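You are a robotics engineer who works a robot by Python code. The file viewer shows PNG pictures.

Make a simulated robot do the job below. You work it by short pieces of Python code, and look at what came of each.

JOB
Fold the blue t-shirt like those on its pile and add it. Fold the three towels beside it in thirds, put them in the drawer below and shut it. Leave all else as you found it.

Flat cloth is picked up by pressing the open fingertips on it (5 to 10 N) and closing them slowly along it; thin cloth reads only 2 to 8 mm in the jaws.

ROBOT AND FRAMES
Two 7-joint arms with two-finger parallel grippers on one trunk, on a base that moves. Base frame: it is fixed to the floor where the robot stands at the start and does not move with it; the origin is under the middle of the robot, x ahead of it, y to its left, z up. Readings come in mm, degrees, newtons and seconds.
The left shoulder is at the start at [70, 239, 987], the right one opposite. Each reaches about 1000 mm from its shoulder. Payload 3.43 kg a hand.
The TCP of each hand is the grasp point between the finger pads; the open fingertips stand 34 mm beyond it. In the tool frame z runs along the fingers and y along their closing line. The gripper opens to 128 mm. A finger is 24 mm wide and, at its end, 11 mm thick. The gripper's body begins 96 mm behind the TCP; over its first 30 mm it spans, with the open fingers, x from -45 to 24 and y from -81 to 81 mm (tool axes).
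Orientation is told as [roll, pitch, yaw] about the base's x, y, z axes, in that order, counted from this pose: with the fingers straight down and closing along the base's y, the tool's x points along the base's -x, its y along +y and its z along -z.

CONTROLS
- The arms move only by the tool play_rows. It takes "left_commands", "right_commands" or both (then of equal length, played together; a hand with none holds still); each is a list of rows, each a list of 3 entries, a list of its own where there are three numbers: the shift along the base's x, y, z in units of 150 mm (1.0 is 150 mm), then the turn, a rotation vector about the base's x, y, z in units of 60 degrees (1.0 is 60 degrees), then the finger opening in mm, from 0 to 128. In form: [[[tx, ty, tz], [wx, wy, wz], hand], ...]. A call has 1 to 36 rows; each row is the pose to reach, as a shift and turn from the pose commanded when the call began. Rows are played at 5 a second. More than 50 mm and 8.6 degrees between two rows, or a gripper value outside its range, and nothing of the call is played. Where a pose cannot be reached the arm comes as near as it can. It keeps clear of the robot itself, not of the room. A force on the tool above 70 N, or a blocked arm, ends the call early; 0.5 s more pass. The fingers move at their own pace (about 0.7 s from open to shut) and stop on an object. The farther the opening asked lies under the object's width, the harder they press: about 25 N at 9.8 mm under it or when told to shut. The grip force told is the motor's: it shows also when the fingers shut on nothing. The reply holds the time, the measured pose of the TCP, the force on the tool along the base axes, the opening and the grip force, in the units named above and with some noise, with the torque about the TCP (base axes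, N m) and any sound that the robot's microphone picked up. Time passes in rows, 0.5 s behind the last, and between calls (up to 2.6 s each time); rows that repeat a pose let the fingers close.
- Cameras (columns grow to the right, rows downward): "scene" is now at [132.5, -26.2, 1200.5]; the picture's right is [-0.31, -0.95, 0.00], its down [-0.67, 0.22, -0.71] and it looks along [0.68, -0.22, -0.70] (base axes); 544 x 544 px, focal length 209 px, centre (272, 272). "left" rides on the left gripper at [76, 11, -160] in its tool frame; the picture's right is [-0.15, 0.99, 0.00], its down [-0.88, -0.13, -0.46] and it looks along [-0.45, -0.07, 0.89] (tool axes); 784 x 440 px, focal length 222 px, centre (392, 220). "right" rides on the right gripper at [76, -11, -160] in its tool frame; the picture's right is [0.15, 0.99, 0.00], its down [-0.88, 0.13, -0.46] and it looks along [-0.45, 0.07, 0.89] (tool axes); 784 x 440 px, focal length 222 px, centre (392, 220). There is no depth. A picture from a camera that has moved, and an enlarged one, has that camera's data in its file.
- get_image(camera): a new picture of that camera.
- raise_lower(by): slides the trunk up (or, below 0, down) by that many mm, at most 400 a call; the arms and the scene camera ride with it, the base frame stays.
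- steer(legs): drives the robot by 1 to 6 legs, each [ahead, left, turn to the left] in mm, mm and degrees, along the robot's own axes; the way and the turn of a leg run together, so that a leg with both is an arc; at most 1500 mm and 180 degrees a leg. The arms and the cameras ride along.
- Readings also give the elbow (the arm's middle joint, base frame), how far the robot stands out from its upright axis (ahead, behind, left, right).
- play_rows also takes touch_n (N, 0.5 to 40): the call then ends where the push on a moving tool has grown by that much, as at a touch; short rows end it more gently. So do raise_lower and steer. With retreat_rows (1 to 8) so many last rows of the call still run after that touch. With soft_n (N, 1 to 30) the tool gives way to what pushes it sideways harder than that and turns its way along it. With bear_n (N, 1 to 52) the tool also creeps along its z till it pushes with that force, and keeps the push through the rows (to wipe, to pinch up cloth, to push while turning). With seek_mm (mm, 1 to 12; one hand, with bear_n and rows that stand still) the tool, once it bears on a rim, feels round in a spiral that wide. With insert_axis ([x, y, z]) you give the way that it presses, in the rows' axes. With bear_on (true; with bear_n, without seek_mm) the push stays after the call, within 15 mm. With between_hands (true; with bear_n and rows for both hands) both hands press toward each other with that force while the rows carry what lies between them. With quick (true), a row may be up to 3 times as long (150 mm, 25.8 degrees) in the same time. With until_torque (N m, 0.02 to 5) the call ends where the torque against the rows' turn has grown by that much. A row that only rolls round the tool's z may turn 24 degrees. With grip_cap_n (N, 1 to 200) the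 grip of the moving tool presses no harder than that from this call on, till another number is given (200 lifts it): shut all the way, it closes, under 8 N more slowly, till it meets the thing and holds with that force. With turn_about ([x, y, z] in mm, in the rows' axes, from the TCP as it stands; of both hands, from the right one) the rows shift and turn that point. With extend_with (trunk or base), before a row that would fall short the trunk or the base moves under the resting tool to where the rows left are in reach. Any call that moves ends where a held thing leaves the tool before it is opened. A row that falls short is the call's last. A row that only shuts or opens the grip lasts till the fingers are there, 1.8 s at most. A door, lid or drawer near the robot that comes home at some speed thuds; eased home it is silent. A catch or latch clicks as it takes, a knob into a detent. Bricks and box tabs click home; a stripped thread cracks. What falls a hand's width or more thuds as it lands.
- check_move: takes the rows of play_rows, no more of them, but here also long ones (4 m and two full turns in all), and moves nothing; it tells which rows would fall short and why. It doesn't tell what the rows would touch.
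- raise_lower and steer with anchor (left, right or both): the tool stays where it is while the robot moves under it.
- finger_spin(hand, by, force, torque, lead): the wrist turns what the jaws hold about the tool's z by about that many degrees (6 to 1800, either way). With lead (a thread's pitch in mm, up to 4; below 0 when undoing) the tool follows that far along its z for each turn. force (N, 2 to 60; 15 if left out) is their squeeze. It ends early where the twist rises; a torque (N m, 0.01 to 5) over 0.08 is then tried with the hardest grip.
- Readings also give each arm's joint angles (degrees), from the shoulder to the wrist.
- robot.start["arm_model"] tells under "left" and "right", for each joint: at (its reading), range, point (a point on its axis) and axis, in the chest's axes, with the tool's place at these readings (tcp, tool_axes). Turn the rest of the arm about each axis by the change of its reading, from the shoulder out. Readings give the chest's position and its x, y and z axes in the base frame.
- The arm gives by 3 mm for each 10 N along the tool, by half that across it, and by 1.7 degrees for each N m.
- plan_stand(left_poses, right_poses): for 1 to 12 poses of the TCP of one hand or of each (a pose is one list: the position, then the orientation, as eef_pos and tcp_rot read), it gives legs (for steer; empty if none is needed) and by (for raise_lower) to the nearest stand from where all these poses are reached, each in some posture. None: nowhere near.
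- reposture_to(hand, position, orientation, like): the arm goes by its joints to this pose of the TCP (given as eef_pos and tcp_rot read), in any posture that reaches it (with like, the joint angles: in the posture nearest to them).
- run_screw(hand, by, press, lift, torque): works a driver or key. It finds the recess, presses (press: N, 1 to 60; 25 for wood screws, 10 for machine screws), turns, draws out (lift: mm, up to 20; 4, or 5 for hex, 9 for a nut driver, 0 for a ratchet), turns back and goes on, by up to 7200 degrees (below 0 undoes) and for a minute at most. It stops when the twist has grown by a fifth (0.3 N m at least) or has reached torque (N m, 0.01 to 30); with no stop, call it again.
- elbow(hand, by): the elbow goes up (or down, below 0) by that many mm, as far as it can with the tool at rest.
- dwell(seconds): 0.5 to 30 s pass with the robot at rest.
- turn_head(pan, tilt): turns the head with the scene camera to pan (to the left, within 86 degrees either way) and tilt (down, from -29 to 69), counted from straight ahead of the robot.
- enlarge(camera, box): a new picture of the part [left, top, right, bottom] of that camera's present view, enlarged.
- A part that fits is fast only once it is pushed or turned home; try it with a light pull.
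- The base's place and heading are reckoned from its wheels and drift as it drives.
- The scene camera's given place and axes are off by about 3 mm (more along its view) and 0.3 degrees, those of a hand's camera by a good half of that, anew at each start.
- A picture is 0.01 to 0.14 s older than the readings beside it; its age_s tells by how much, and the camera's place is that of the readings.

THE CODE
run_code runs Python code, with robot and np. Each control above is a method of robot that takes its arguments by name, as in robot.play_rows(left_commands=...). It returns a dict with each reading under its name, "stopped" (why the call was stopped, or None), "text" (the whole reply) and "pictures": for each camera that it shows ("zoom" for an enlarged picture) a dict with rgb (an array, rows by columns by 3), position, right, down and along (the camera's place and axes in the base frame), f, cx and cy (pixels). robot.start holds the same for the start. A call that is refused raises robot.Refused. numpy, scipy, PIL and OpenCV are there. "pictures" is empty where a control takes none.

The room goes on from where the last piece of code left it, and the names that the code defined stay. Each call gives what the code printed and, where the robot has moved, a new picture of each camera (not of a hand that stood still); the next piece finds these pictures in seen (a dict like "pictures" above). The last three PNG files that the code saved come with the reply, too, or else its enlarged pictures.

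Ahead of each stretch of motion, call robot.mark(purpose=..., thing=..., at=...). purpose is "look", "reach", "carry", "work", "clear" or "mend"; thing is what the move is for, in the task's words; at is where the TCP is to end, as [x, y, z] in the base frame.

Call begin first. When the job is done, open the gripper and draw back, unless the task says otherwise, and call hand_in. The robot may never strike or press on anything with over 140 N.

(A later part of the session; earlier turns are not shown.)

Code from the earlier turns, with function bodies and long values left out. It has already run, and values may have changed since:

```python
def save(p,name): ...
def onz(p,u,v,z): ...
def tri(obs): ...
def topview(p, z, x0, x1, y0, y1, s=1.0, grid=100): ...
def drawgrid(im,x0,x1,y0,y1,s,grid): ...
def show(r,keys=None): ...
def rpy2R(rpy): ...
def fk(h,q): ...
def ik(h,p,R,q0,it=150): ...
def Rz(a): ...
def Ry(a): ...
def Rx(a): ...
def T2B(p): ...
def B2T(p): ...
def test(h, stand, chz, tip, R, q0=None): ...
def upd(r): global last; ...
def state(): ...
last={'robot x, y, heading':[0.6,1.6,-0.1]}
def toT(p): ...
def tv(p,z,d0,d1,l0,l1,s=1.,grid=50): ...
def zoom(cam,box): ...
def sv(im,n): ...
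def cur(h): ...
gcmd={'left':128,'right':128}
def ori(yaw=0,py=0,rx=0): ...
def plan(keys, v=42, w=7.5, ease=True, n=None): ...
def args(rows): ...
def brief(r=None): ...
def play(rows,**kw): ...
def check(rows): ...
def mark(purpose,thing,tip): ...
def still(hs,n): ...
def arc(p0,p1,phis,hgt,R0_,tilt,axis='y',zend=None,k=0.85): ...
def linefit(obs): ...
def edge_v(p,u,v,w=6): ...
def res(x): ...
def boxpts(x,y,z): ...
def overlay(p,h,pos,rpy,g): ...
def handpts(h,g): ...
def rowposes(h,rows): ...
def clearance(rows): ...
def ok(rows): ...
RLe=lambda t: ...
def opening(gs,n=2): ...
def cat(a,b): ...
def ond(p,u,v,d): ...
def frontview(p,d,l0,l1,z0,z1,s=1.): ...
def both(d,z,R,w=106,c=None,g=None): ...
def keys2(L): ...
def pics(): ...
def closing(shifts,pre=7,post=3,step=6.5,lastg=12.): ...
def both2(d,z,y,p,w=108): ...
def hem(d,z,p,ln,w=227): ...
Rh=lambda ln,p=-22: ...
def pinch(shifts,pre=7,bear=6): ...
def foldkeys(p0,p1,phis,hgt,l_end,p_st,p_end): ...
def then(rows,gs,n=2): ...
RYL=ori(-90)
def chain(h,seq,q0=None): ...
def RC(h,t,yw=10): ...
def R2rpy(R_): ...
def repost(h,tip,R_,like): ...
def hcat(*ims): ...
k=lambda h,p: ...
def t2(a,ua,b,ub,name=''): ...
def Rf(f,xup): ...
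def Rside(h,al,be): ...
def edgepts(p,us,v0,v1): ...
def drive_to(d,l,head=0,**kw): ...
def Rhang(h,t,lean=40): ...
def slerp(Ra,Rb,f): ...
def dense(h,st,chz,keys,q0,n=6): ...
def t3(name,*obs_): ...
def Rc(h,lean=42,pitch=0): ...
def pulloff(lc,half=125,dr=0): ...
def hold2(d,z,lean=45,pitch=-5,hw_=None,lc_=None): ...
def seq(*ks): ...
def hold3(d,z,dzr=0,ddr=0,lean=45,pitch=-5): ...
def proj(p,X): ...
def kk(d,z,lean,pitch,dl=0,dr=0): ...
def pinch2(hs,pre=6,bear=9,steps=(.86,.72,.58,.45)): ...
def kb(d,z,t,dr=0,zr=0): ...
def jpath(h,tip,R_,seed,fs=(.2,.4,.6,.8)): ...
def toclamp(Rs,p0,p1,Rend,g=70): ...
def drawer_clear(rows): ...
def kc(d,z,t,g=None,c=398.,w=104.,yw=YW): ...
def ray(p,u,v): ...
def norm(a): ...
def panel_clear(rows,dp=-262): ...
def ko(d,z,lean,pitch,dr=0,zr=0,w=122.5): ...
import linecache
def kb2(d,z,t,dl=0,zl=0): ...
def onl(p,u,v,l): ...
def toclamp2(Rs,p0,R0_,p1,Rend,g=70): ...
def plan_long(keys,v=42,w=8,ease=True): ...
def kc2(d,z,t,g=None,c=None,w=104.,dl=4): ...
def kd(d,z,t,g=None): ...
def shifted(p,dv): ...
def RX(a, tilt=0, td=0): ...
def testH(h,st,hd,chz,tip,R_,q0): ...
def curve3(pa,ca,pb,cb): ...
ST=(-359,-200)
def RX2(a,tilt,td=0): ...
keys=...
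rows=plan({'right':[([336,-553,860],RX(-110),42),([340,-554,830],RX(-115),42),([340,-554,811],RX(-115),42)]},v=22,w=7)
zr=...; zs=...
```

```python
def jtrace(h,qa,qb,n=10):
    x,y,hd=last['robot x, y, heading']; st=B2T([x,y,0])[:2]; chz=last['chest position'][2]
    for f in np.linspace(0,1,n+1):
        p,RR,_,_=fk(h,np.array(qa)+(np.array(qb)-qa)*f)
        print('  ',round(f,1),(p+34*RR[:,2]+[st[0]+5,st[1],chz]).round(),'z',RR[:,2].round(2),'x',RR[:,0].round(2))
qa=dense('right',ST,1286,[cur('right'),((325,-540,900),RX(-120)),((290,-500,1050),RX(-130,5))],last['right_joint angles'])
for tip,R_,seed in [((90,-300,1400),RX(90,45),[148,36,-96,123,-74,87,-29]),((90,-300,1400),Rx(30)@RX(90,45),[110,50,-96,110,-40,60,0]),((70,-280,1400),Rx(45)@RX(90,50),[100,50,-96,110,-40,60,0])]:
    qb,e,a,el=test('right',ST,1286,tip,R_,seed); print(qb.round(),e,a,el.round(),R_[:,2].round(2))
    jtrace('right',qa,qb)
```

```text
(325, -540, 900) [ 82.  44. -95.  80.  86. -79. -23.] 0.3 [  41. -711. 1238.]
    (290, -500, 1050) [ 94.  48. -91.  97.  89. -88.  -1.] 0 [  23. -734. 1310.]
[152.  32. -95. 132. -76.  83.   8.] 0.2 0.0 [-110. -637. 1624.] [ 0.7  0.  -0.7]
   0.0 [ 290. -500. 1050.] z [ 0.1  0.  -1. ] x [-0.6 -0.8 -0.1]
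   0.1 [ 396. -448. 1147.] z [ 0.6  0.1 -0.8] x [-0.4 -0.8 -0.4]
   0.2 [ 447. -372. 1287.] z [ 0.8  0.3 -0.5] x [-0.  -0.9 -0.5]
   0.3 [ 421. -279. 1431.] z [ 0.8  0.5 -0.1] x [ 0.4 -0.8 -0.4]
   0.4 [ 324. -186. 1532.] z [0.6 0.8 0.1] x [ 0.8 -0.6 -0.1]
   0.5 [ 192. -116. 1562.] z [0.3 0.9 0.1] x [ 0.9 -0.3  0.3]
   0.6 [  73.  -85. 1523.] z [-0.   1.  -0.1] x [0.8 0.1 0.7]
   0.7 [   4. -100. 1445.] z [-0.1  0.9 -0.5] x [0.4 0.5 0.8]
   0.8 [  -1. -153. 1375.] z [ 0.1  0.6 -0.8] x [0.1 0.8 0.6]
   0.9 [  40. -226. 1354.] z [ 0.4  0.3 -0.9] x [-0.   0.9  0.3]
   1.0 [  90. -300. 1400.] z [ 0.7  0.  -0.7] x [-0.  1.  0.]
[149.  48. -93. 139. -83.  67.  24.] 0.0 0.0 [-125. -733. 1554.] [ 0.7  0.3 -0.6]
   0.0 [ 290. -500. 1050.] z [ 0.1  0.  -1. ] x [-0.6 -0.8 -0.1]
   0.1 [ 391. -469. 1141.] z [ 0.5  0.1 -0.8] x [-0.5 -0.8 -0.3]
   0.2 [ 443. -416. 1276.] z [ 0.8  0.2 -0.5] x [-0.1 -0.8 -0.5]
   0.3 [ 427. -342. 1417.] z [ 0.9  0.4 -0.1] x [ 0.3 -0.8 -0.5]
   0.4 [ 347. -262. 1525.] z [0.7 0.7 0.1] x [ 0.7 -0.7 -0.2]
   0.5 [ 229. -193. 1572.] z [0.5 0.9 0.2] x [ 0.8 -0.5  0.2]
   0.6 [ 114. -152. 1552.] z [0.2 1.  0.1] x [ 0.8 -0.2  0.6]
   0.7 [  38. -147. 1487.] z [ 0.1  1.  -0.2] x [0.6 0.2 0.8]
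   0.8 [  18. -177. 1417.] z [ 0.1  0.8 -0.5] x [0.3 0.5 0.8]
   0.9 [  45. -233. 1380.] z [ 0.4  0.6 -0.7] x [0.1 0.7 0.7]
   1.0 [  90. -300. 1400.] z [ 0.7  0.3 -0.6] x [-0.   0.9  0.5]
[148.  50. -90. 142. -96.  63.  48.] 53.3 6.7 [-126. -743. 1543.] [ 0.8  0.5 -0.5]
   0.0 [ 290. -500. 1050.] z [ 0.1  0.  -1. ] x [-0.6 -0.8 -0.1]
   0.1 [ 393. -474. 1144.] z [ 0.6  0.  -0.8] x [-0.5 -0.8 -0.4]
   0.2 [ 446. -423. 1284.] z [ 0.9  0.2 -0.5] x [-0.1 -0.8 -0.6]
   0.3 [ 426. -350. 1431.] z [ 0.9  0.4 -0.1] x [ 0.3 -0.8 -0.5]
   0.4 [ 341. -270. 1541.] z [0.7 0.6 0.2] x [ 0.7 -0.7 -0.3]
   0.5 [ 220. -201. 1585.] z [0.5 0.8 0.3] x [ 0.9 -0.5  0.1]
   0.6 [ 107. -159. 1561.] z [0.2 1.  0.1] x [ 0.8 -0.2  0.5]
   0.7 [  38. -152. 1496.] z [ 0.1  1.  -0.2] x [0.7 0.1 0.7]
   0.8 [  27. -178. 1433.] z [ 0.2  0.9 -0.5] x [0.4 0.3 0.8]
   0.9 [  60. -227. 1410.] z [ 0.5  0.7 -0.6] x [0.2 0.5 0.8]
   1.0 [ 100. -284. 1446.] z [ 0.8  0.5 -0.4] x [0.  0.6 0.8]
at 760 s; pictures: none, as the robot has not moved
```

```python
rows=plan_long({'right':[([332,-548,850],RX(-117)),([300,-510,960],RX(-140,4)),([235,-440,1130],RX(-180,15)),([165,-375,1290],RX(-215,30)),([120,-335,1385],RX(-236,42))]},v=30,w=7)
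print(len(rows['right']))
if ok(rows):
    mark('carry','white towel',[120,-335,1385])
    r=play(rows)
    P=pics()
    zs=zoom('scene',[200,100,440,340]); save(zs,'zs.png')
```

```text
24
24 rows: every row is in reach
  right max d 430.0 min z 823.0 body min z 917.0 post [np.float64(607.0)]
t 765.9 stopped None chest z 1287.7 base [-358.9 -199.9] -0.4
  left tip [151.4  -6.5 984.3] rpy [ 12.    0.1 -90. ] F [-0.4  0.2  0. ] open 28.5 gf 0.0 q [88, 46, -95, 132, 73, -86, -4]
  right tip [ 119.9 -335.2 1382.8] rpy [ 36.4 -22.3 -63.3] F [-0.4  0.6  0.4] open 2.7 gf 16.2 q [133, 36, -78, 131, 99, -99, 151]
   right joints allow a turn about the tool's z of : [20.0, -320.0]
   stops so far : 1
at 768 s; pictures: scene, right, zs.png
```

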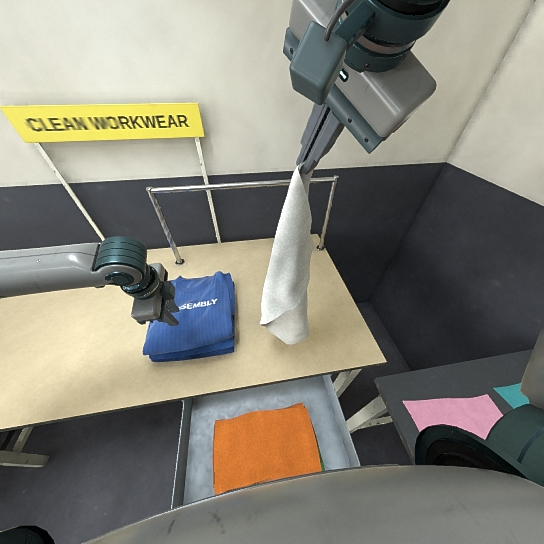

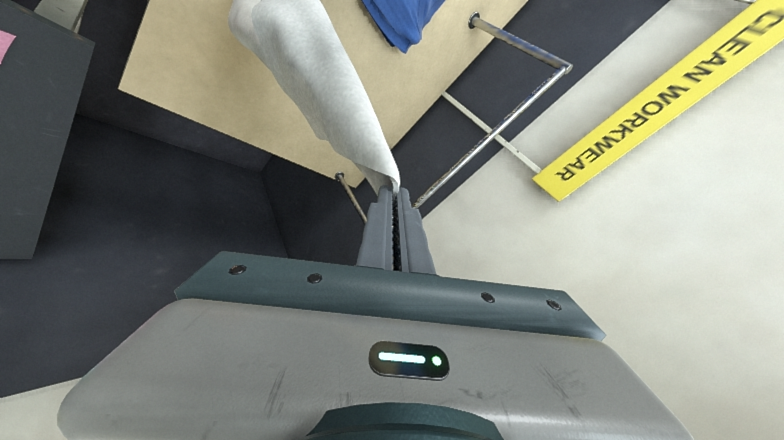

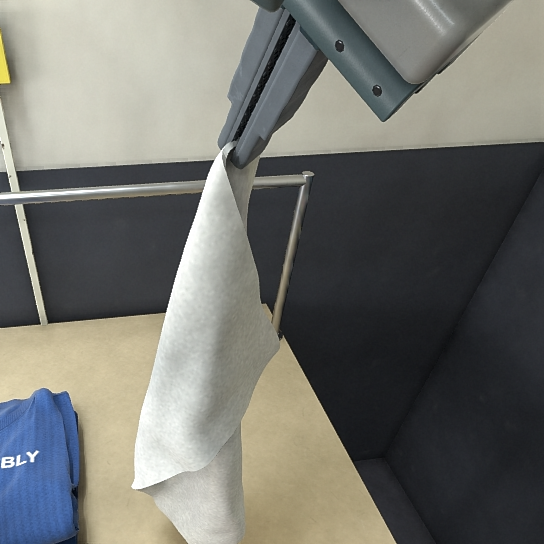

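```python
zs=zoom('scene',[195,155,395,355]); save(zs,'zs.png')
zr=zoom('right',[200,0,440,200]); save(zr,'zr.png')
save(P['left'],'L.png')
```

```text
at 772 s; pictures: zs.png, zr.png, L.png
```

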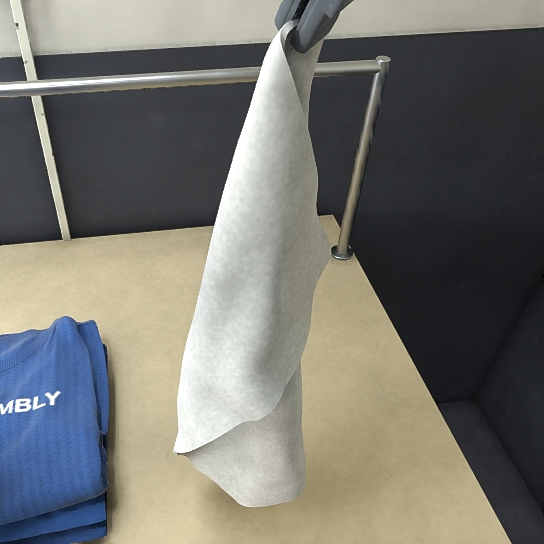

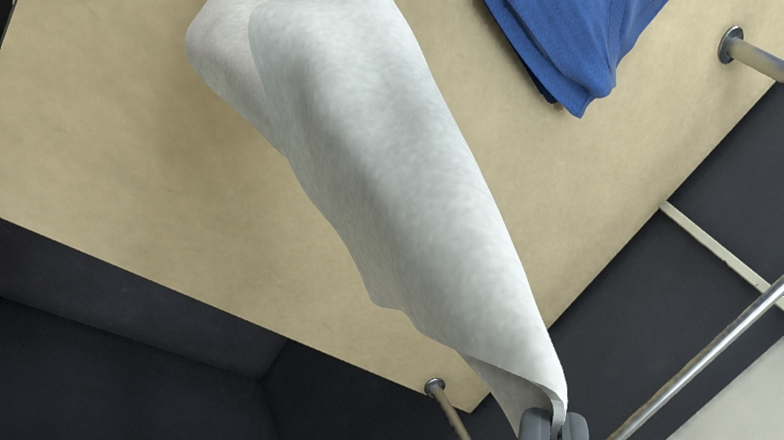

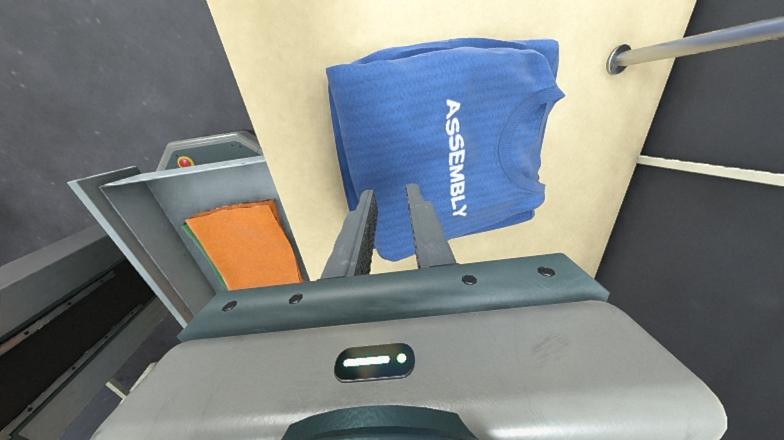

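```python
C1=t3('C1',(zs,330,252),(zr,378,305))
print(np.linalg.norm(C1-cur('right')[0]))
curve3(zs,[(290,70),(300,105),(308,130),(316,175),(318,205),(324,228)],zr,[(545,385),(500,370),(460,351),(425,335),(402,311),(378,305)])
print('long edge')
curve3(zs,[(320,280),(312,310),(305,350),(290,385),(268,415)],zr,[(378,305),(350,250),(320,208),(290,163),(265,105),(252,60),(250,15)])
z2=zoom('scene',[280,215,340,275]); save(z2,'z2.png')
z3=zoom('right',[280,95,370,175]); save(z3,'z3.png')
```

```text
C1 [ 149.9 -393.2 1183.2] [1. 1.]
210.00077542674995
(290, 70) [528. 379.] [ 104.3 -323.2 1365.5] 0.0
(300, 105) [496. 368.] [ 114.8 -335.7 1338.4] 0.0
(308, 130) [469. 355.] [ 114.  -343.  1321.1] 0.0
(316, 175) [440. 342.] [ 137.6 -363.1 1271.2] 0.0
(318, 205) [432. 338.] [ 175.4 -384.6 1216.7] 0.0
(324, 228) [396. 310.] [ 138.2 -377.3 1219.8] 0.0
long edge
(320, 280) [351. 252.] [ 113.1 -370.6 1185.3] 0.0
(312, 310) [294. 169.] [  56.9 -342.7 1209. ] 0.0
(305, 350) [280. 140.] [  64.1 -346.1 1156.3] 0.0
(290, 385) [258.  82.] [  52.9 -333.3 1127.8] 0.0
(268, 415) [250.  21.] [  46.  -314.9 1099.6] 0.1
at 775 s; pictures: z2.png, z3.png
```

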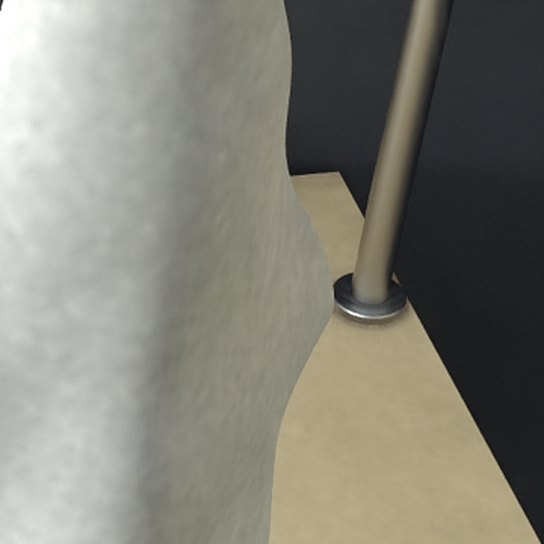

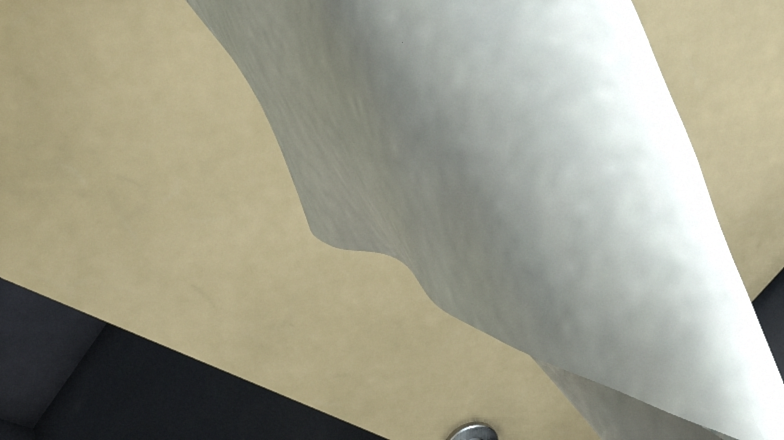

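```python
ST=(-359,-200)
kr=[cur('right'),((150,-330,1387),RX(170,32,15)),((175,-325,1388),RX(225,24,35)),((185,-320,1388),RX(280,22,45))]
q=dense('right',ST,1287,kr+[((170,-320,1388),RX(340,25,30)),((130,-320,1388),RX(400,35,10)),((110,-320,1370),RX(435,40,0)),((90,-320,1250),RX(435,25)),((380,-320,963),RX(405,10)),((260,-320,829),RX(430,45))],last['right_joint angles'])
def RL(lean,yaw=0,tilt=0): return Rz(yaw)@Ry(-tilt)@Rx(-lean)@RYL
q=dense('left',ST,1287,[cur('left'),((160,-60,1120),RL(30,10,5)),((150,-130,1210),RL(55,15)),((175,-250,1170),RL(55,15)),((150,-150,1280),RL(35,5,20)),((110,-80,1370),RL(5,0,40))],last['left_joint angles'])
```

```text
(150, -330, 1387) [124.  39. -72. 119. 103. -98.  95.] 0 [  -1. -682. 1494.]
    (175, -325, 1388) [ 117.   37.  -68.  107.  108. -100.   33.] 0 [  26. -673. 1463.]
    (185, -320, 1388) [ 113.   35.  -63.  102.  109. -104.  -24.] 0 [  44. -661. 1446.]
    (170, -320, 1388) [ 112.   34.  -60.  109.  104. -106.  -79.] 0 [  47. -657. 1445.]
    (130, -320, 1388) [ 117.   34.  -60.  124.   99. -109. -128.] 0 [  36. -651. 1474.]
    (110, -320, 1370) [ 121.   31.  -65.  131.   98. -110. -155.] 0.1 [  31. -635. 1498.]
    (90, -320, 1250) [ 107.   31.  -65.  136.  100. -109. -149.] 0 [  74. -633. 1413.]
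    (380, -320, 963) [  80.   23.  -83.   79.   73.  -86. -170.] 0.1 [ 114. -578. 1225.]
    (260, -320, 829) [  47.   34.  -83.  117.    7.  -84. -167.] 0.2 [  -8. -649. 1039.]
    (160, -60, 1120) [ 91.  55. -79. 127.  97. -69. -10.] 0 [ -18.  375. 1297.]
    (150, -130, 1210) [ 86.  58. -71. 130. 101. -48.  -3.] 0 [ -33.  386. 1283.]
    (175, -250, 1170) [ 85.  40. -78. 126.  81. -46.  15.] 0 [  60.  292. 1266.]
    (150, -150, 1280) [107.  45. -74. 128.  98. -69.  -2.] 0 [  21.  320. 1393.]
    (110, -80, 1370) [131.  38. -77. 132. 100. -94.   6.] 0 [ -24.  276. 1531.]
at 775 s; pictures: none, as the robot has not moved
```

```python
rows=plan_long({'right':[(k[0],k[1]) for k in kr[1:]],'left':[((155,-40,1075),RL(18,5,8),40),((155,-85,1160),RL(38,10,3),55),((150,-125,1215),RL(55,15),70)]},v=30,w=7)
print(len(rows['right']))
if ok(rows):
    mark('reach','white towel',[170,-260,1170])
    r=play(rows)
    P=pics()
    zs=zoom('scene',[180,145,380,345]); save(zs,'zs.png')
```

```text
24
24 rows: every row is in reach
  right max d 232.0 min z 1373.0 body min z 1428.0 post [None]
  left max d 221.0 min z 987.0 body min z 1078.0 post [np.float64(407.0)]
t 781.3 stopped None chest z 1286.1 base [-358.9 -199.9] -0.4
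  left tip [ 150.9 -124.4 1215. ] rpy [ -0.2 -54.8 -74.8] F [ 0.2 -1.1  0.2] open 68.6 gf 0.1 q [87, 59, -70, 130, 103, -49, -3]
  right tip [ 185.2 -319.5 1387.9] rpy [-18.2 -12.2 101.7] F [-0.4  0.2 -1.2] open 2.7 gf 16.1 q [116, 35, -67, 102, 110, -101, -24]
   left joints allow a turn about the tool's z of : [170.0, -180.0]
   right joints allow a turn about the tool's z of : [230.0, -150.0]
   stops so far : 1
at 784 s; pictures: scene, right, left, zs.png
```

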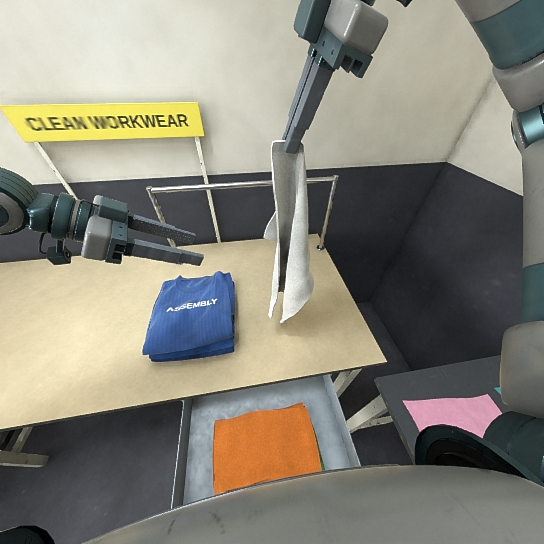

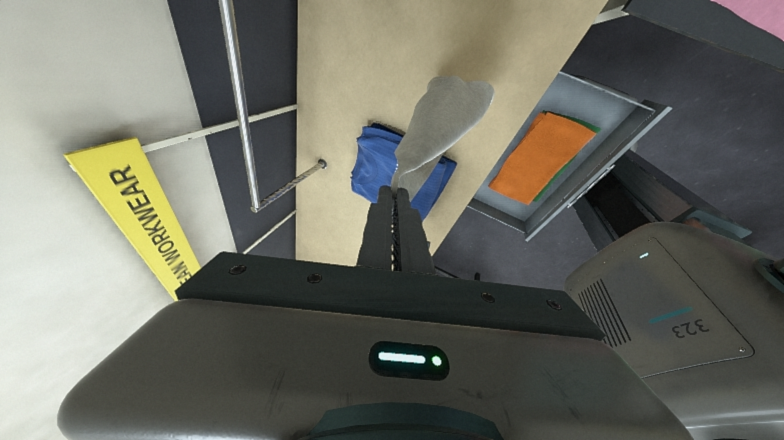

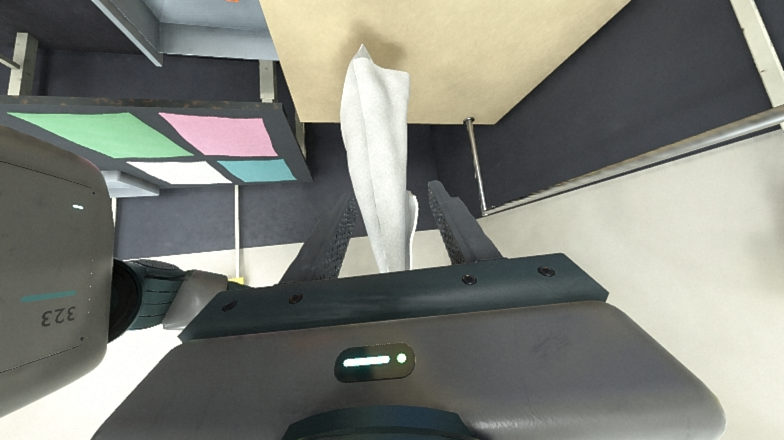

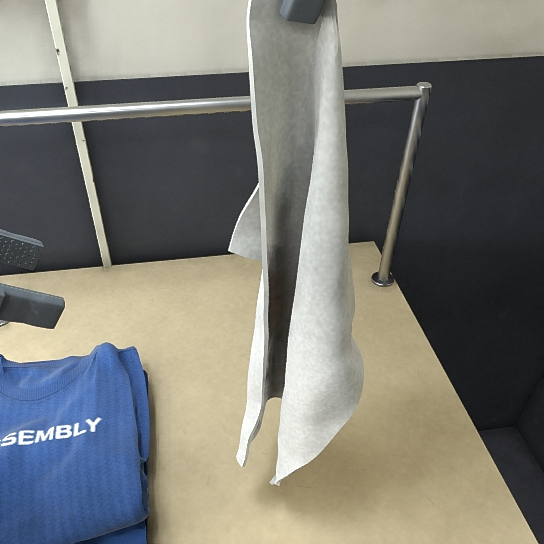

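```python
z2=zoom('scene',[240,190,310,260]); save(z2,'z2.png')
zl=zoom('left',[330,150,470,280]); save(zl,'zl.png')
```

```text
at 785 s; pictures: z2.png, zl.png
```

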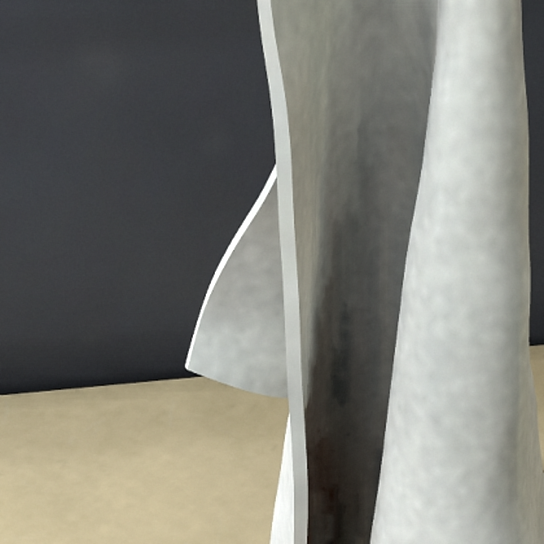

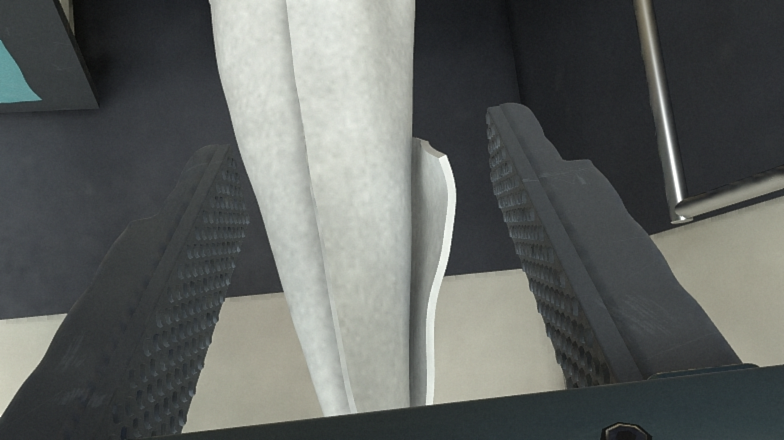

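```python
C1=t3('C1',(z2,188,368),(zl,444,156))
print(np.linalg.norm(C1-cur('right')[0]))
print('hem'); curve3(z2,[(195,335),(208,295),(228,255),(252,215),(275,172)],zl,[(444,156),(451,185),(451,220),(443,260),(433,300),(430,350),(430,403)])
print('long edge'); curve3(z2,[(215,380),(250,392),(280,397)],zl,[(444,156),(432,146),(422,140),(413,138)])
print('free long edge of roll'); curve3(z2,[(266,20),(284,170),(294,350),(299,500)],zl,[(352,410),(330,300),(312,200),(298,100),(287,0)])
for uv in [(412,50),(412,150),(410,300)]:
    o,dv=ray(toT(zl),*uv); print([ (o+dv*(l-o[1])/dv[1]).round().tolist() for l in (-280,-310)])
```

```text
C1 [ 222.4 -275.3 1176. ] [0.2 0.2]
219.69895827928397
hem
(195, 335) [449. 178.] [ 224.8 -278.3 1186.9] 0.1
(208, 295) [451. 209.] [ 224.9 -283.  1201.9] 0.1
(228, 255) [446. 243.] [ 222.1 -289.3 1217.8] 0.1
(252, 215) [439. 277.] [ 217.7 -296.2 1234.1] 0.0
(275, 172) [432. 310.] [ 213.8 -302.5 1250.3] 0.0
long edge
(215, 380) [436. 149.] [ 221.8 -284.3 1170.1] 0.0
(250, 392) [428. 144.] [ 221.7 -296.4 1163.5] 0.0
(280, 397) [424. 141.] [ 223.  -307.2 1159.1] 0.0
free long edge of roll
(266, 20) [352. 410.] [ 170.3 -293.5 1304.7] 11.8
(284, 170) [346. 379.] [ 163.7 -294.8 1279.2] 0.1
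(294, 350) [324. 269.] [ 159.7 -297.9 1223.8] 0.1
(299, 500) [307. 164.] [ 157.1 -300.2 1168.6] 0.0
[[215.0, -280.0, 1118.0], [224.0, -310.0, 1106.0]]
[[208.0, -280.0, 1171.0], [216.0, -310.0, 1163.0]]
[[197.0, -280.0, 1245.0], [205.0, -310.0, 1243.0]]
at 785 s; pictures: none, as the robot has not moved
```

```python
rows=plan({'left':[((205,-200,1228),RL(62,5),52),((222,-258,1214),RL(66,1),38),((222,-303,1195),RL(66,0),36)]},v=20,w=6)
if ok(rows):
    r=play(rows)
    zl=zoom('left',[330,130,470,270]); save(zl,'zl0.png')
    z2=zoom('scene',[230,185,310,265]); save(z2,'z2.png')
```

```text
12 rows: every row is in reach
  left max d 303.0 min z 1178.0 body min z 1178.0 post [np.float64(414.0)]
t 788.2 stopped None chest z 1286.9 base [-358.9 -199.9] -0.4
  left tip [ 221.6 -303.6 1194.5] rpy [  0.3 -66.  -90.3] F [-0.1 -0.7 -0.1] open 37.4 gf 0.0 q [78, 33, -71, 107, 109, -43, -26]
  right tip [ 184.8 -321.7 1387.8] rpy [-18.2 -12.3 101.7] F [-0.3  0.2 -1.1] open 2.7 gf 16.4 q [116, 36, -67, 103, 110, -101, -24]
   left joints allow a turn about the tool's z of : [150.0, -240.0]
   stops so far : 1
at 788 s; pictures: scene, left, zl0.png, z2.png
```

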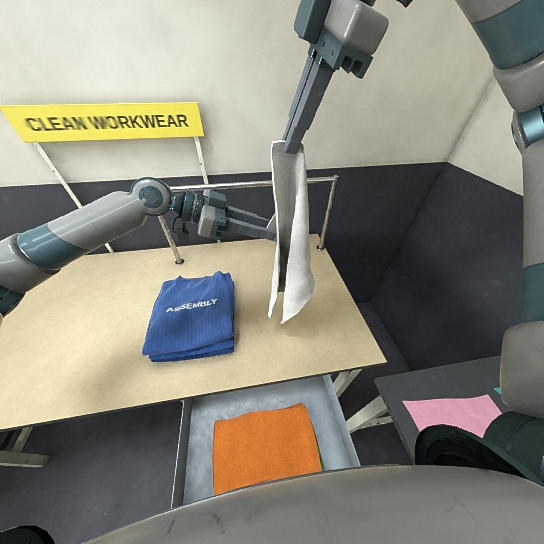

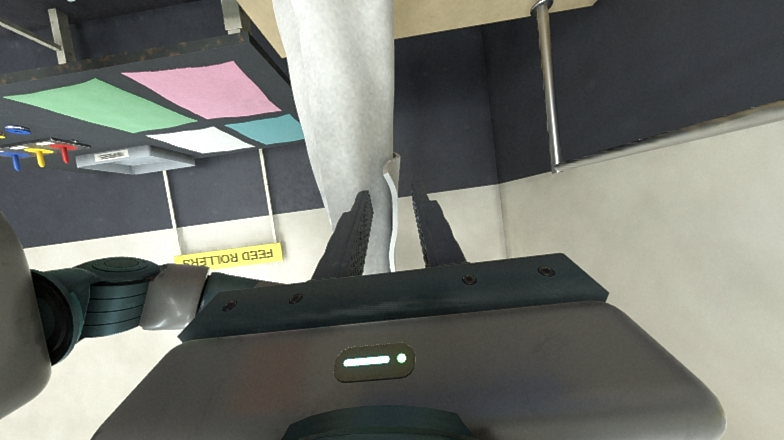

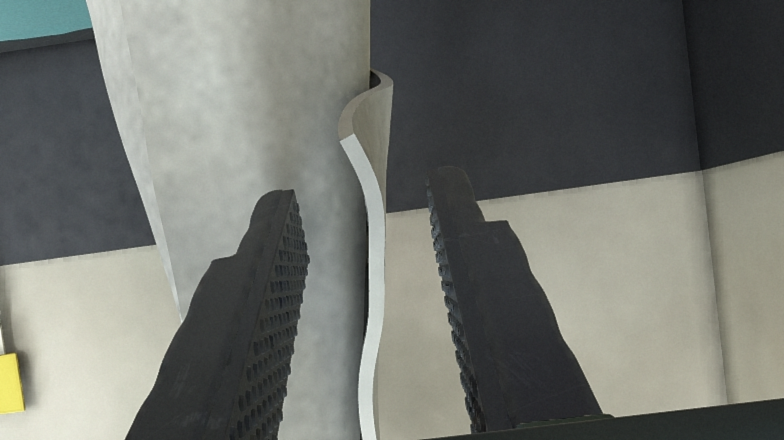

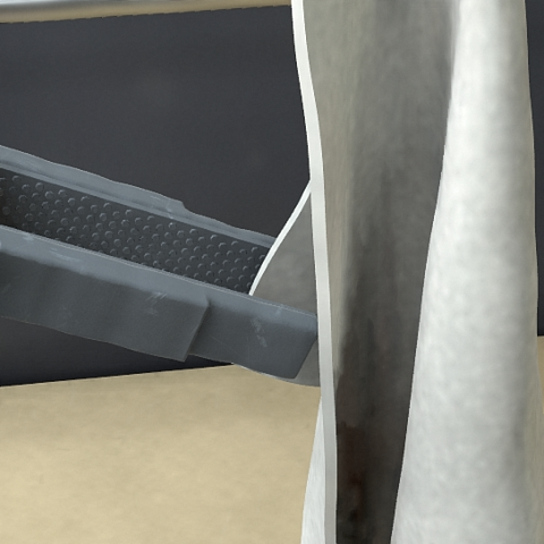

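```python
rows=plan_long({'right':[((182,-330,1398),RX(320,23,35)),((170,-352,1405),RX(375,26,18)),((150,-366,1405),RX(425,32,0))],
                'left':[((215,-255,1255),RL(54,0,6),0),((185,-185,1345),RL(30,0,20),0),((150,-156,1405),RL(8,0,32),0)]},v=25,w=7)
for x in rows['left']: x[2]=0.
if ok(rows):
    r=play(opening({'left':0},2))
    if 1.5<r['left_opening' if 'left_opening' in r else [k for k in r if k.startswith('left') and 'open' in k][0]]<8:
        mark('work','white towel',[150,-260,1405])
        r=play(rows)
    P=pics()
    zs=zoom('scene',[160,110,400,350]); save(zs,'zs.png')
```

```text
24 rows: every row is in reach
  right max d 232.0 min z 1383.0 body min z 1466.0 post [None]
  left max d 302.0 min z 1187.0 body min z 1187.0 post [None]
t 788.9 stopped None chest z 1286.9 base [-358.9 -199.9] -0.4
  left tip [ 222.  -303.7 1194.4] rpy [  0.1 -66.  -90.2] F [ 0.3 -0.9 -0.2] open 3.5 gf 24.9 q [78, 33, -71, 107, 109, -43, -26]
  right tip [ 184.8 -321.6 1387.7] rpy [-18.2 -12.3 101.7] F [-0.2  0.5 -0.9] open 2.7 gf 16.5 q [116, 36, -67, 103, 110, -101, -24]
   left_mean force : [0.17, -0.72, -0.16]
   right_mean force : [-0.21, 0.17, -1.06]
   left joints allow a turn about the tool's z of : [150.0, -240.0]
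   stops so far : 1
Traceback (most recent call last):
  File "code264", line 6, in <module>
    if 1.5<r['left_opening' if 'left_opening' in r else [k for k in r if k.startswith('left') and 'open' in k][0]]<8:
                                                        ~~~~~~~~~~~~~~~~~~~~~~~~~~~~~~~~~~~~~~~~~~~~~~~~~~~~~~^^^
IndexError: list index out of range
at 789 s; pictures: scene, left
```

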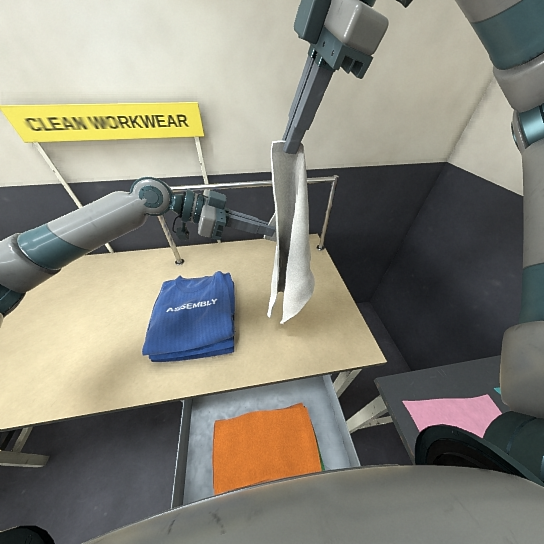

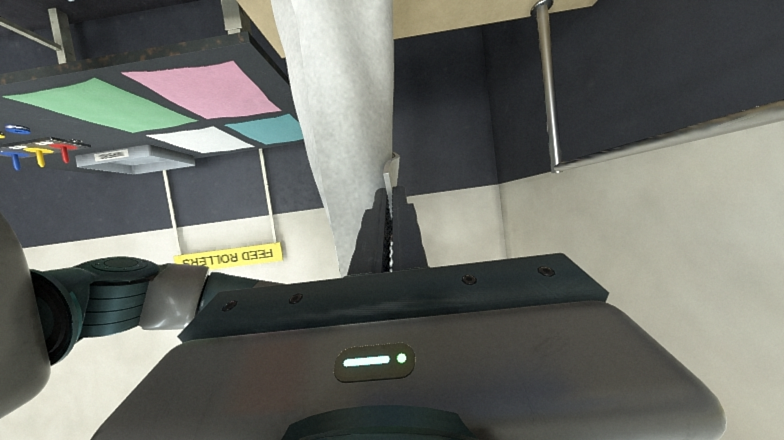

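```python
print([k for k in r if k.startswith('left')])
if ok(rows):
    mark('work','white towel',[150,-260,1405])
    r=play(rows)
    P=pics()
    zs=zoom('scene',[150,110,390,350]); save(zs,'zs.png')
```

```text
['left_eef_pos', 'left_tcp_rot', 'left_ft_force', 'left_mean force', 'left_wrist_torque', 'left_gripper_width', 'left_grip_force', 'left_joint angles', 'left_elbow', "left joints allow a turn about the tool's z of"]
24 rows: every row is in reach
  right max d 232.0 min z 1383.0 body min z 1466.0 post [None]
  left max d 303.0 min z 1187.0 body min z 1187.0 post [None]
t 798.3 stopped None chest z 1286.4 base [-358.9 -199.9] -0.4
  left tip [ 149.8 -156.1 1405.5] rpy [ 32.1  -6.7 -94.5] F [-0.3  0.1 -0.8] open 3.1 gf 25.7 q [132, 28, -79, 114, 104, -93, -2]
  right tip [ 149.9 -364.5 1404.8] rpy [  29.6   12.7 -111.5] F [-0.3  0.2  0.1] open 2.7 gf 16.7 q [128, 38, -73, 117, 103, -106, -163]
   left joints allow a turn about the tool's z of : [170.0, -180.0]
   right joints allow a turn about the tool's z of : [350.0, -10.0]
   stops so far : 1
at 801 s; pictures: scene, right, left, zs.png
```

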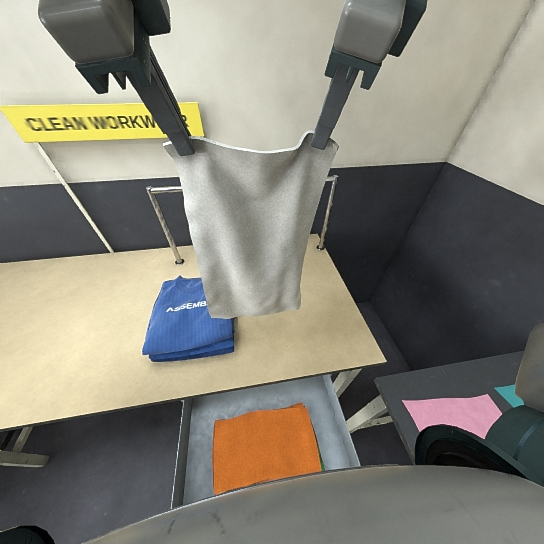

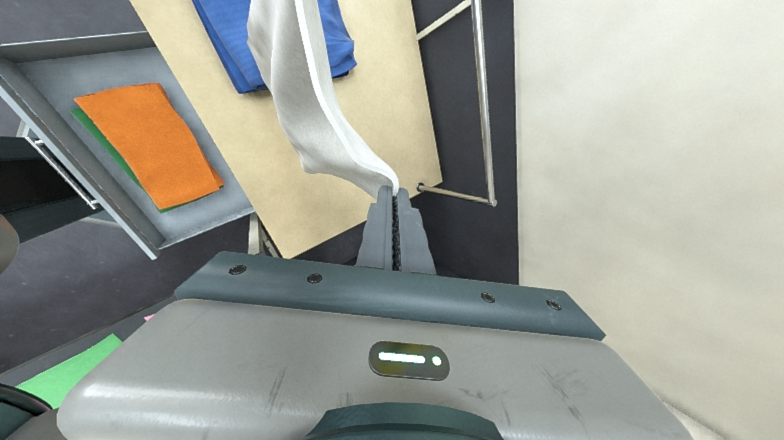

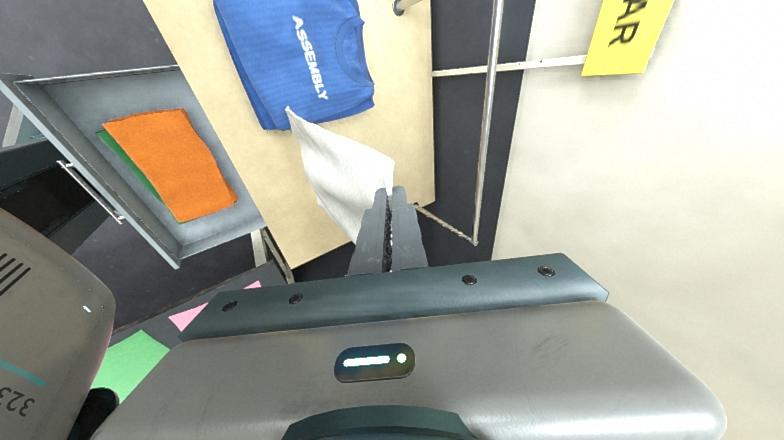

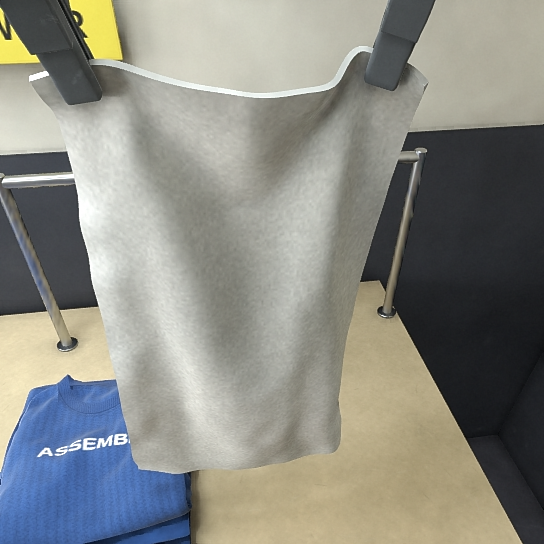

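```python
P=pics(); print(cur('left')[0],cur('right')[0],last['left_gripper_width'],last['right_gripper_width'],gcmd)
zs=zoom('scene',[150,110,390,350]); save(zs,'zs.png')
zl=zoom('left',[260,80,420,250]); save(zl,'zl.png')
zr=zoom('right',[230,0,430,220]); save(zr,'zr.png')
```

```text
[ 149.8 -156.1 1405.5] [ 149.9 -364.5 1404.8] 3.1 2.7 {'left': 0.0, 'right': 0.0}
at 801 s; pictures: zs.png, zl.png, zr.png
```

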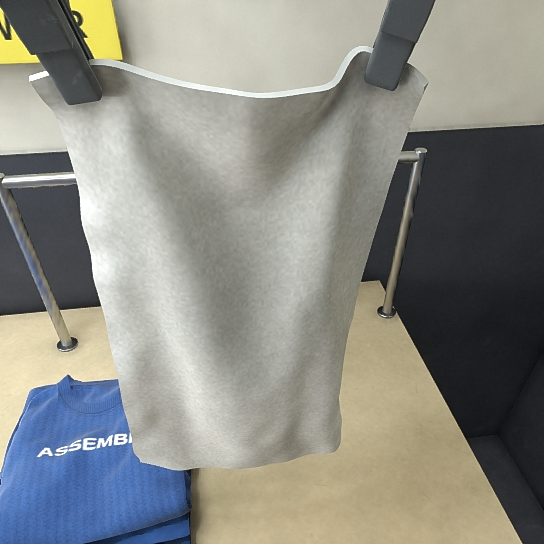

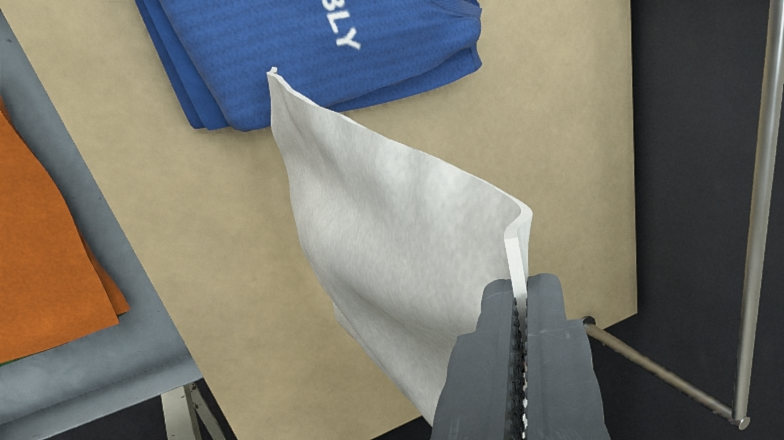

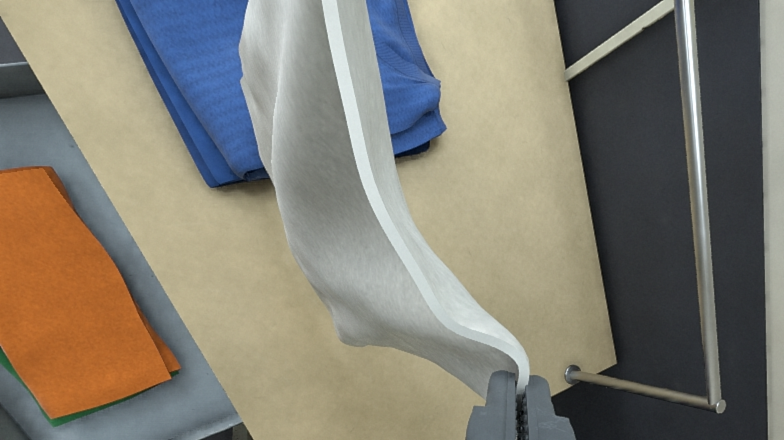

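```python
bl=t3('bottom left',(zs,141,461),(zl,273,71)); br=t3('bottom right',(zs,338,451),(zr,342,343))
tl_=t3('top left',(zs,30,78),(zl,511,238))
print(np.linalg.norm(bl-br),np.linalg.norm(bl-tl_))
Hm=curve3(zs,[(200,87),(260,95),(300,91),(330,85),(345,62),(358,48)],zr,[(329,0),(343,90),(365,175),(400,250),(445,320),(490,345),(515,358),(522,385)])
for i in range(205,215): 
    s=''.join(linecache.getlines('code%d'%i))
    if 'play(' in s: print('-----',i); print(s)
```

```text
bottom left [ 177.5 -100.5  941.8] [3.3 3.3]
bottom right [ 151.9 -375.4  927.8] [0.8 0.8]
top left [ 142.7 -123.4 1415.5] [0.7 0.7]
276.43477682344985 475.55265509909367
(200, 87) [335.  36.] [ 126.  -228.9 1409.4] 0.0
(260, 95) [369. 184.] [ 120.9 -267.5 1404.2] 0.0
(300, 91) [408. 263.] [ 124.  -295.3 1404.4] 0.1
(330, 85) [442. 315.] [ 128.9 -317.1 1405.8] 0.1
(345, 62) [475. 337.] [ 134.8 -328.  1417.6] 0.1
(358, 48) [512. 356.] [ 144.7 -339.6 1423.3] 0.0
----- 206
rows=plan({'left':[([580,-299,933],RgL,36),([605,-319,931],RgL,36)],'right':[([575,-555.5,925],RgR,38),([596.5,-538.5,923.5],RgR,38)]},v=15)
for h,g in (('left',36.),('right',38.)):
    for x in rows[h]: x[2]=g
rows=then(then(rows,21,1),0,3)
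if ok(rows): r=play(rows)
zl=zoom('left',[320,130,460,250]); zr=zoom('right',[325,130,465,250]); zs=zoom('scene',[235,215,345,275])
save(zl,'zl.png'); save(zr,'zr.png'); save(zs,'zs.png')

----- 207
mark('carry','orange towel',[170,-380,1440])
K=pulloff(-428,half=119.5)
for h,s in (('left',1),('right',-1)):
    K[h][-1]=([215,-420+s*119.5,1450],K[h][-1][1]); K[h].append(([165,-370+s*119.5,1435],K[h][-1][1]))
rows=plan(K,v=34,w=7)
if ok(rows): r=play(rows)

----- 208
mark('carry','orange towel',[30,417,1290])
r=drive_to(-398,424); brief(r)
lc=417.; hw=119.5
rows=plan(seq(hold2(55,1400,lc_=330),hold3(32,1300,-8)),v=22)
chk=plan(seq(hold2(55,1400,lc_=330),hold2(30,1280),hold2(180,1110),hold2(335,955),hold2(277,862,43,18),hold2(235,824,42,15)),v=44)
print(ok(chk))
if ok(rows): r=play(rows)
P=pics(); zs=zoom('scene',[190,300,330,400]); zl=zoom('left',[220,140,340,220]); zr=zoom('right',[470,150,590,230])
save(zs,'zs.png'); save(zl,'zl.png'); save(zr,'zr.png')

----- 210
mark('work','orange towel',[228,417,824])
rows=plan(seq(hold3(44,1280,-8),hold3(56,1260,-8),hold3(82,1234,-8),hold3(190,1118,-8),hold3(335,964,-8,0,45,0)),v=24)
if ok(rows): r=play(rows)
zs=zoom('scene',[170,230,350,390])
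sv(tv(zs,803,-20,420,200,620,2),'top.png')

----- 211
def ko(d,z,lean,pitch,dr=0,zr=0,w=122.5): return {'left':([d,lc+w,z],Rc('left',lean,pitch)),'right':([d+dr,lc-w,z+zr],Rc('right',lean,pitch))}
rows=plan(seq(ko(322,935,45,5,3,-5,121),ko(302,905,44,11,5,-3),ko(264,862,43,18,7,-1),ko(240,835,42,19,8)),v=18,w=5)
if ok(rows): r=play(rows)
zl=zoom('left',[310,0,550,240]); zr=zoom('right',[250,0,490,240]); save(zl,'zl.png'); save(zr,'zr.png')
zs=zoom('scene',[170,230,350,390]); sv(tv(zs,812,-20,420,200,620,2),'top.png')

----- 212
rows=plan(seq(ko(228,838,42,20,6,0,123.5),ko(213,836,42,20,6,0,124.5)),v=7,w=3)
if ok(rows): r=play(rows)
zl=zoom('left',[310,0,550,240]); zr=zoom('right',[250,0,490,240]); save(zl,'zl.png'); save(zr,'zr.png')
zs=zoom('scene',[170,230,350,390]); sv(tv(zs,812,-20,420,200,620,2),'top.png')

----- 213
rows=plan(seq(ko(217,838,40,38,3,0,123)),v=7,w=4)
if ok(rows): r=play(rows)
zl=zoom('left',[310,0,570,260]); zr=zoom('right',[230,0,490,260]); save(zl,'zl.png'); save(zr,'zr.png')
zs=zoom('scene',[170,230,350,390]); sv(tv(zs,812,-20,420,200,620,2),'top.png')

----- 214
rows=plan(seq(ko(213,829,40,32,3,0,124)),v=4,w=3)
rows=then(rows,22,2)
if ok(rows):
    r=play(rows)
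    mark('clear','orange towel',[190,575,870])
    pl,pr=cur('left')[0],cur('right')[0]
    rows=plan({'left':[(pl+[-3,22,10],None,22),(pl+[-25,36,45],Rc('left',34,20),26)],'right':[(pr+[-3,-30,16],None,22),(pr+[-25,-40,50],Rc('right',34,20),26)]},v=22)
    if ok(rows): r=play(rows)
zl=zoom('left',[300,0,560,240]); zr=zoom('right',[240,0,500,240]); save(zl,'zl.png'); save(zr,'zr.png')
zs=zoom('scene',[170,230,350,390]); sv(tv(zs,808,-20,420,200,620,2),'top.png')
at 801 s; pictures: none, as the robot has not moved
```

```python
qr0=last['right_joint angles']; ql0=last['left_joint angles']
for off in (-110,-60,0):
    print('offset',off)
    c=-200+off; s=ST[0]+398
    keys=[cur('right'),((30+s,c-113,1290),RX(430,32)),((180+s,c-113,1110),RX(425,22)),((331+s,c-113,952),RX(420,22)),((265+s,c-113,858),RX(428,42)),((230+s,c-113,818),RX(432,50))]
    dense('right',ST,1287,keys,qr0)
    keys=[cur('left')]+[((k[0][0],c+113,k[0][2]),RX(90,t)) for k,t in zip(keys[1:],(32,22,22,42,50))]
    dense('left',ST,1287,keys,ql0)
```

```text
offset -110
    (69, -423, 1290) [ 122.   51.  -72.  142.  105. -101. -157.] 6.5 [ -47. -754. 1452.]
    (219, -423, 1110) [  97.   49.  -86.  126.   78.  -90. -169.] 2.0 [  13. -743. 1328.]
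    (370, -423, 952) [ 104.   33. -127.   96.   77.  -51. -170.] 0 [  78. -652. 1362.]
    (304, -423, 858) [  65.   46.  -96.  115.   20.  -69. -161.] 0.2 [   2. -725. 1151.]
    (269, -423, 818) [  54.   47.  -95.  118.   -0.  -71. -158.] 0 [ -34. -729. 1099.]
    (69, -197, 1290) [131.  15. -84. 129. 102. -90.  25.] 0 [  25.  122. 1570.]
    (219, -197, 1110) [ 108.   17. -100.  114.   83.  -81.    8.] 0 [ 111.  136. 1416.]
    (370, -197, 952) [  92.   12. -107.   85.   71.  -68.  -11.] 0 [ 137.  101. 1295.]
    (304, -197, 858) [  82.   12. -117.  104.   31.  -76.   23.] 0 [ 130.  104. 1213.]
    (269, -197, 818) [  74.   11. -122.  106.   16.  -84.   31.] 0 [ 119.   92. 1158.]
offset -60
    (69, -373, 1290) [ 124.   42.  -74.  142.  105.  -99. -149.] 1.0 [ -13. -704. 1484.]
    (219, -373, 1110) [  98.   42.  -87.  125.   78.  -90. -162.] 0 [  47. -703. 1337.]
    (370, -373, 952) [  93.   33. -108.   95.   70.  -64. -170.] 0 [  90. -643. 1300.]
    (304, -373, 858) [  58.   40.  -86.  114.   19.  -76. -166.] 0 [  10. -688. 1104.]
    (269, -373, 818) [  47.   40.  -86.  117.   -1.  -76. -165.] 0 [ -33. -692. 1052.]
    (69, -147, 1290) [131.  23. -84. 134. 103. -91.  22.] 0 [  16.  176. 1559.]
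    (219, -147, 1110) [107.  24. -99. 119.  81. -83.   5.] 0 [  98.  188. 1405.]
    (370, -147, 952) [  91.   19. -106.   89.   69.  -69.  -13.] 0 [ 128.  148. 1289.]
    (304, -147, 858) [  80.   20. -115.  108.   27.  -76.   19.] 0 [ 116.  160. 1201.]
    (269, -147, 818) [  72.   19. -119.  111.   11.  -84.   27.] 0 [ 102.  151. 1146.]
offset 0
    (69, -313, 1290) [ 125.   32.  -76.  139.  104.  -98. -141.] 0 [  19. -638. 1513.]
    (219, -313, 1110) [ 100.   34.  -90.  123.   78.  -90. -156.] 0 [  81. -649. 1353.]
    (370, -313, 952) [  89.   27. -103.   93.   67.  -69. -167.] 0 [ 109. -602. 1278.]
    (304, -313, 858) [  65.   32.  -96.  112.   21.  -79. -156.] 0.1 [  58. -638. 1128.]
    (269, -313, 818) [  57.   32. -100.  114.    2.  -82. -154.] 0 [  30. -638. 1079.]
    (69, -87, 1290) [131.  32. -83. 139. 104. -92.  17.] 0 [  -4.  243. 1539.]
    (219, -87, 1110) [106.  33. -98. 123.  80. -84.   1.] 0 [  75.  247. 1389.]
    (370, -87, 952) [  90.   26. -104.   93.   68.  -69.  -17.] 0 [ 110.  201. 1281.]
    (304, -87, 858) [  77.   29. -112.  112.   24.  -74.   13.] 0 [  88.  223. 1189.]
    (269, -87, 818) [  69.   29. -115.  114.    6.  -81.   21.] 0 [  71.  220. 1134.]
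at 801 s; pictures: none, as the robot has not moved
```

```python
mark('carry','white towel',[30,417,1290])
r=drive_to(-412,420); brief(r)
lc=417.
def kw(d,z,t,a=432,w=112.,zr=0,dr=0,c=None,lean=0):
    c=lc if c is None else c
    return {'left':([d,c+w,z],Ry(-t)@Rx(-lean)@RYL),'right':([d+dr,c-w,z+zr],RX(a,t))}
rows=plan(seq(kw(55,1365,34,430,108,3,c=390),kw(28,1298,34,436,112,8)),v=18,w=4)
chk=plan(seq(kw(55,1365,34,430,108,c=390),kw(28,1298,34,436),kw(180,1110,24,430),kw(331,952,24,420),kw(265,858,42,428),kw(230,818,50,434)),v=44)
print(ok(chk))
if ok(rows): r=play(rows)
P=pics(); zs=zoom('scene',[190,300,330,400]); save(zs,'zs.png')
```

```text
t 805.4 stopped None chest z 1286.4 base [-423.3  414.8] -0.3
  left tip [  90.3  464.  1405.3] rpy [ 32.1  -6.7 -94.1] F [-0.3 -0.6 -0.3] open 3.1 gf 24.9 q [132, 28, -79, 114, 104, -93, -2]
  right tip [  91.7  256.4 1405. ] rpy [  29.6   12.7 -111.1] F [-0.5  0.4  0.2] open 2.7 gf 16.8 q [128, 38, -73, 117, 103, -106, -163]
   stops so far : 1
20 rows: every row is in reach
  left max d 347.0 min z 810.0 body min z 840.0 post [np.float64(452.0)]
  right max d 350.0 min z 807.0 body min z 832.0 post [np.float64(312.0)]
True
10 rows: every row is in reach
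  left max d 95.0 min z 1292.0 body min z 1360.0 post [None]
  right max d 98.0 min z 1298.0 body min z 1364.0 post [None]
t 809.1 stopped None chest z 1286.3 base [-423.4  414.9] -0.3
  left tip [  27.8  528.4 1297.7] rpy [ 34.   -0.1 -90.1] F [ 0.1 -0.1 -0.2] open 3.1 gf 25.5 q [130, 33, -82, 138, 102, -93, 16]
  right tip [  27.9  304.6 1306.6] rpy [  33.2    7.9 -101.7] F [-0.1  0.6  0.8] open 2.7 gf 16.5 q [128, 32, -78, 137, 102, -97, -150]
   left joints allow a turn about the tool's z of : [190.0, -160.0]
   right joints allow a turn about the tool's z of : [330.0, -20.0]
   stops so far : 1
at 811 s; pictures: scene, right, left, zs.png
```

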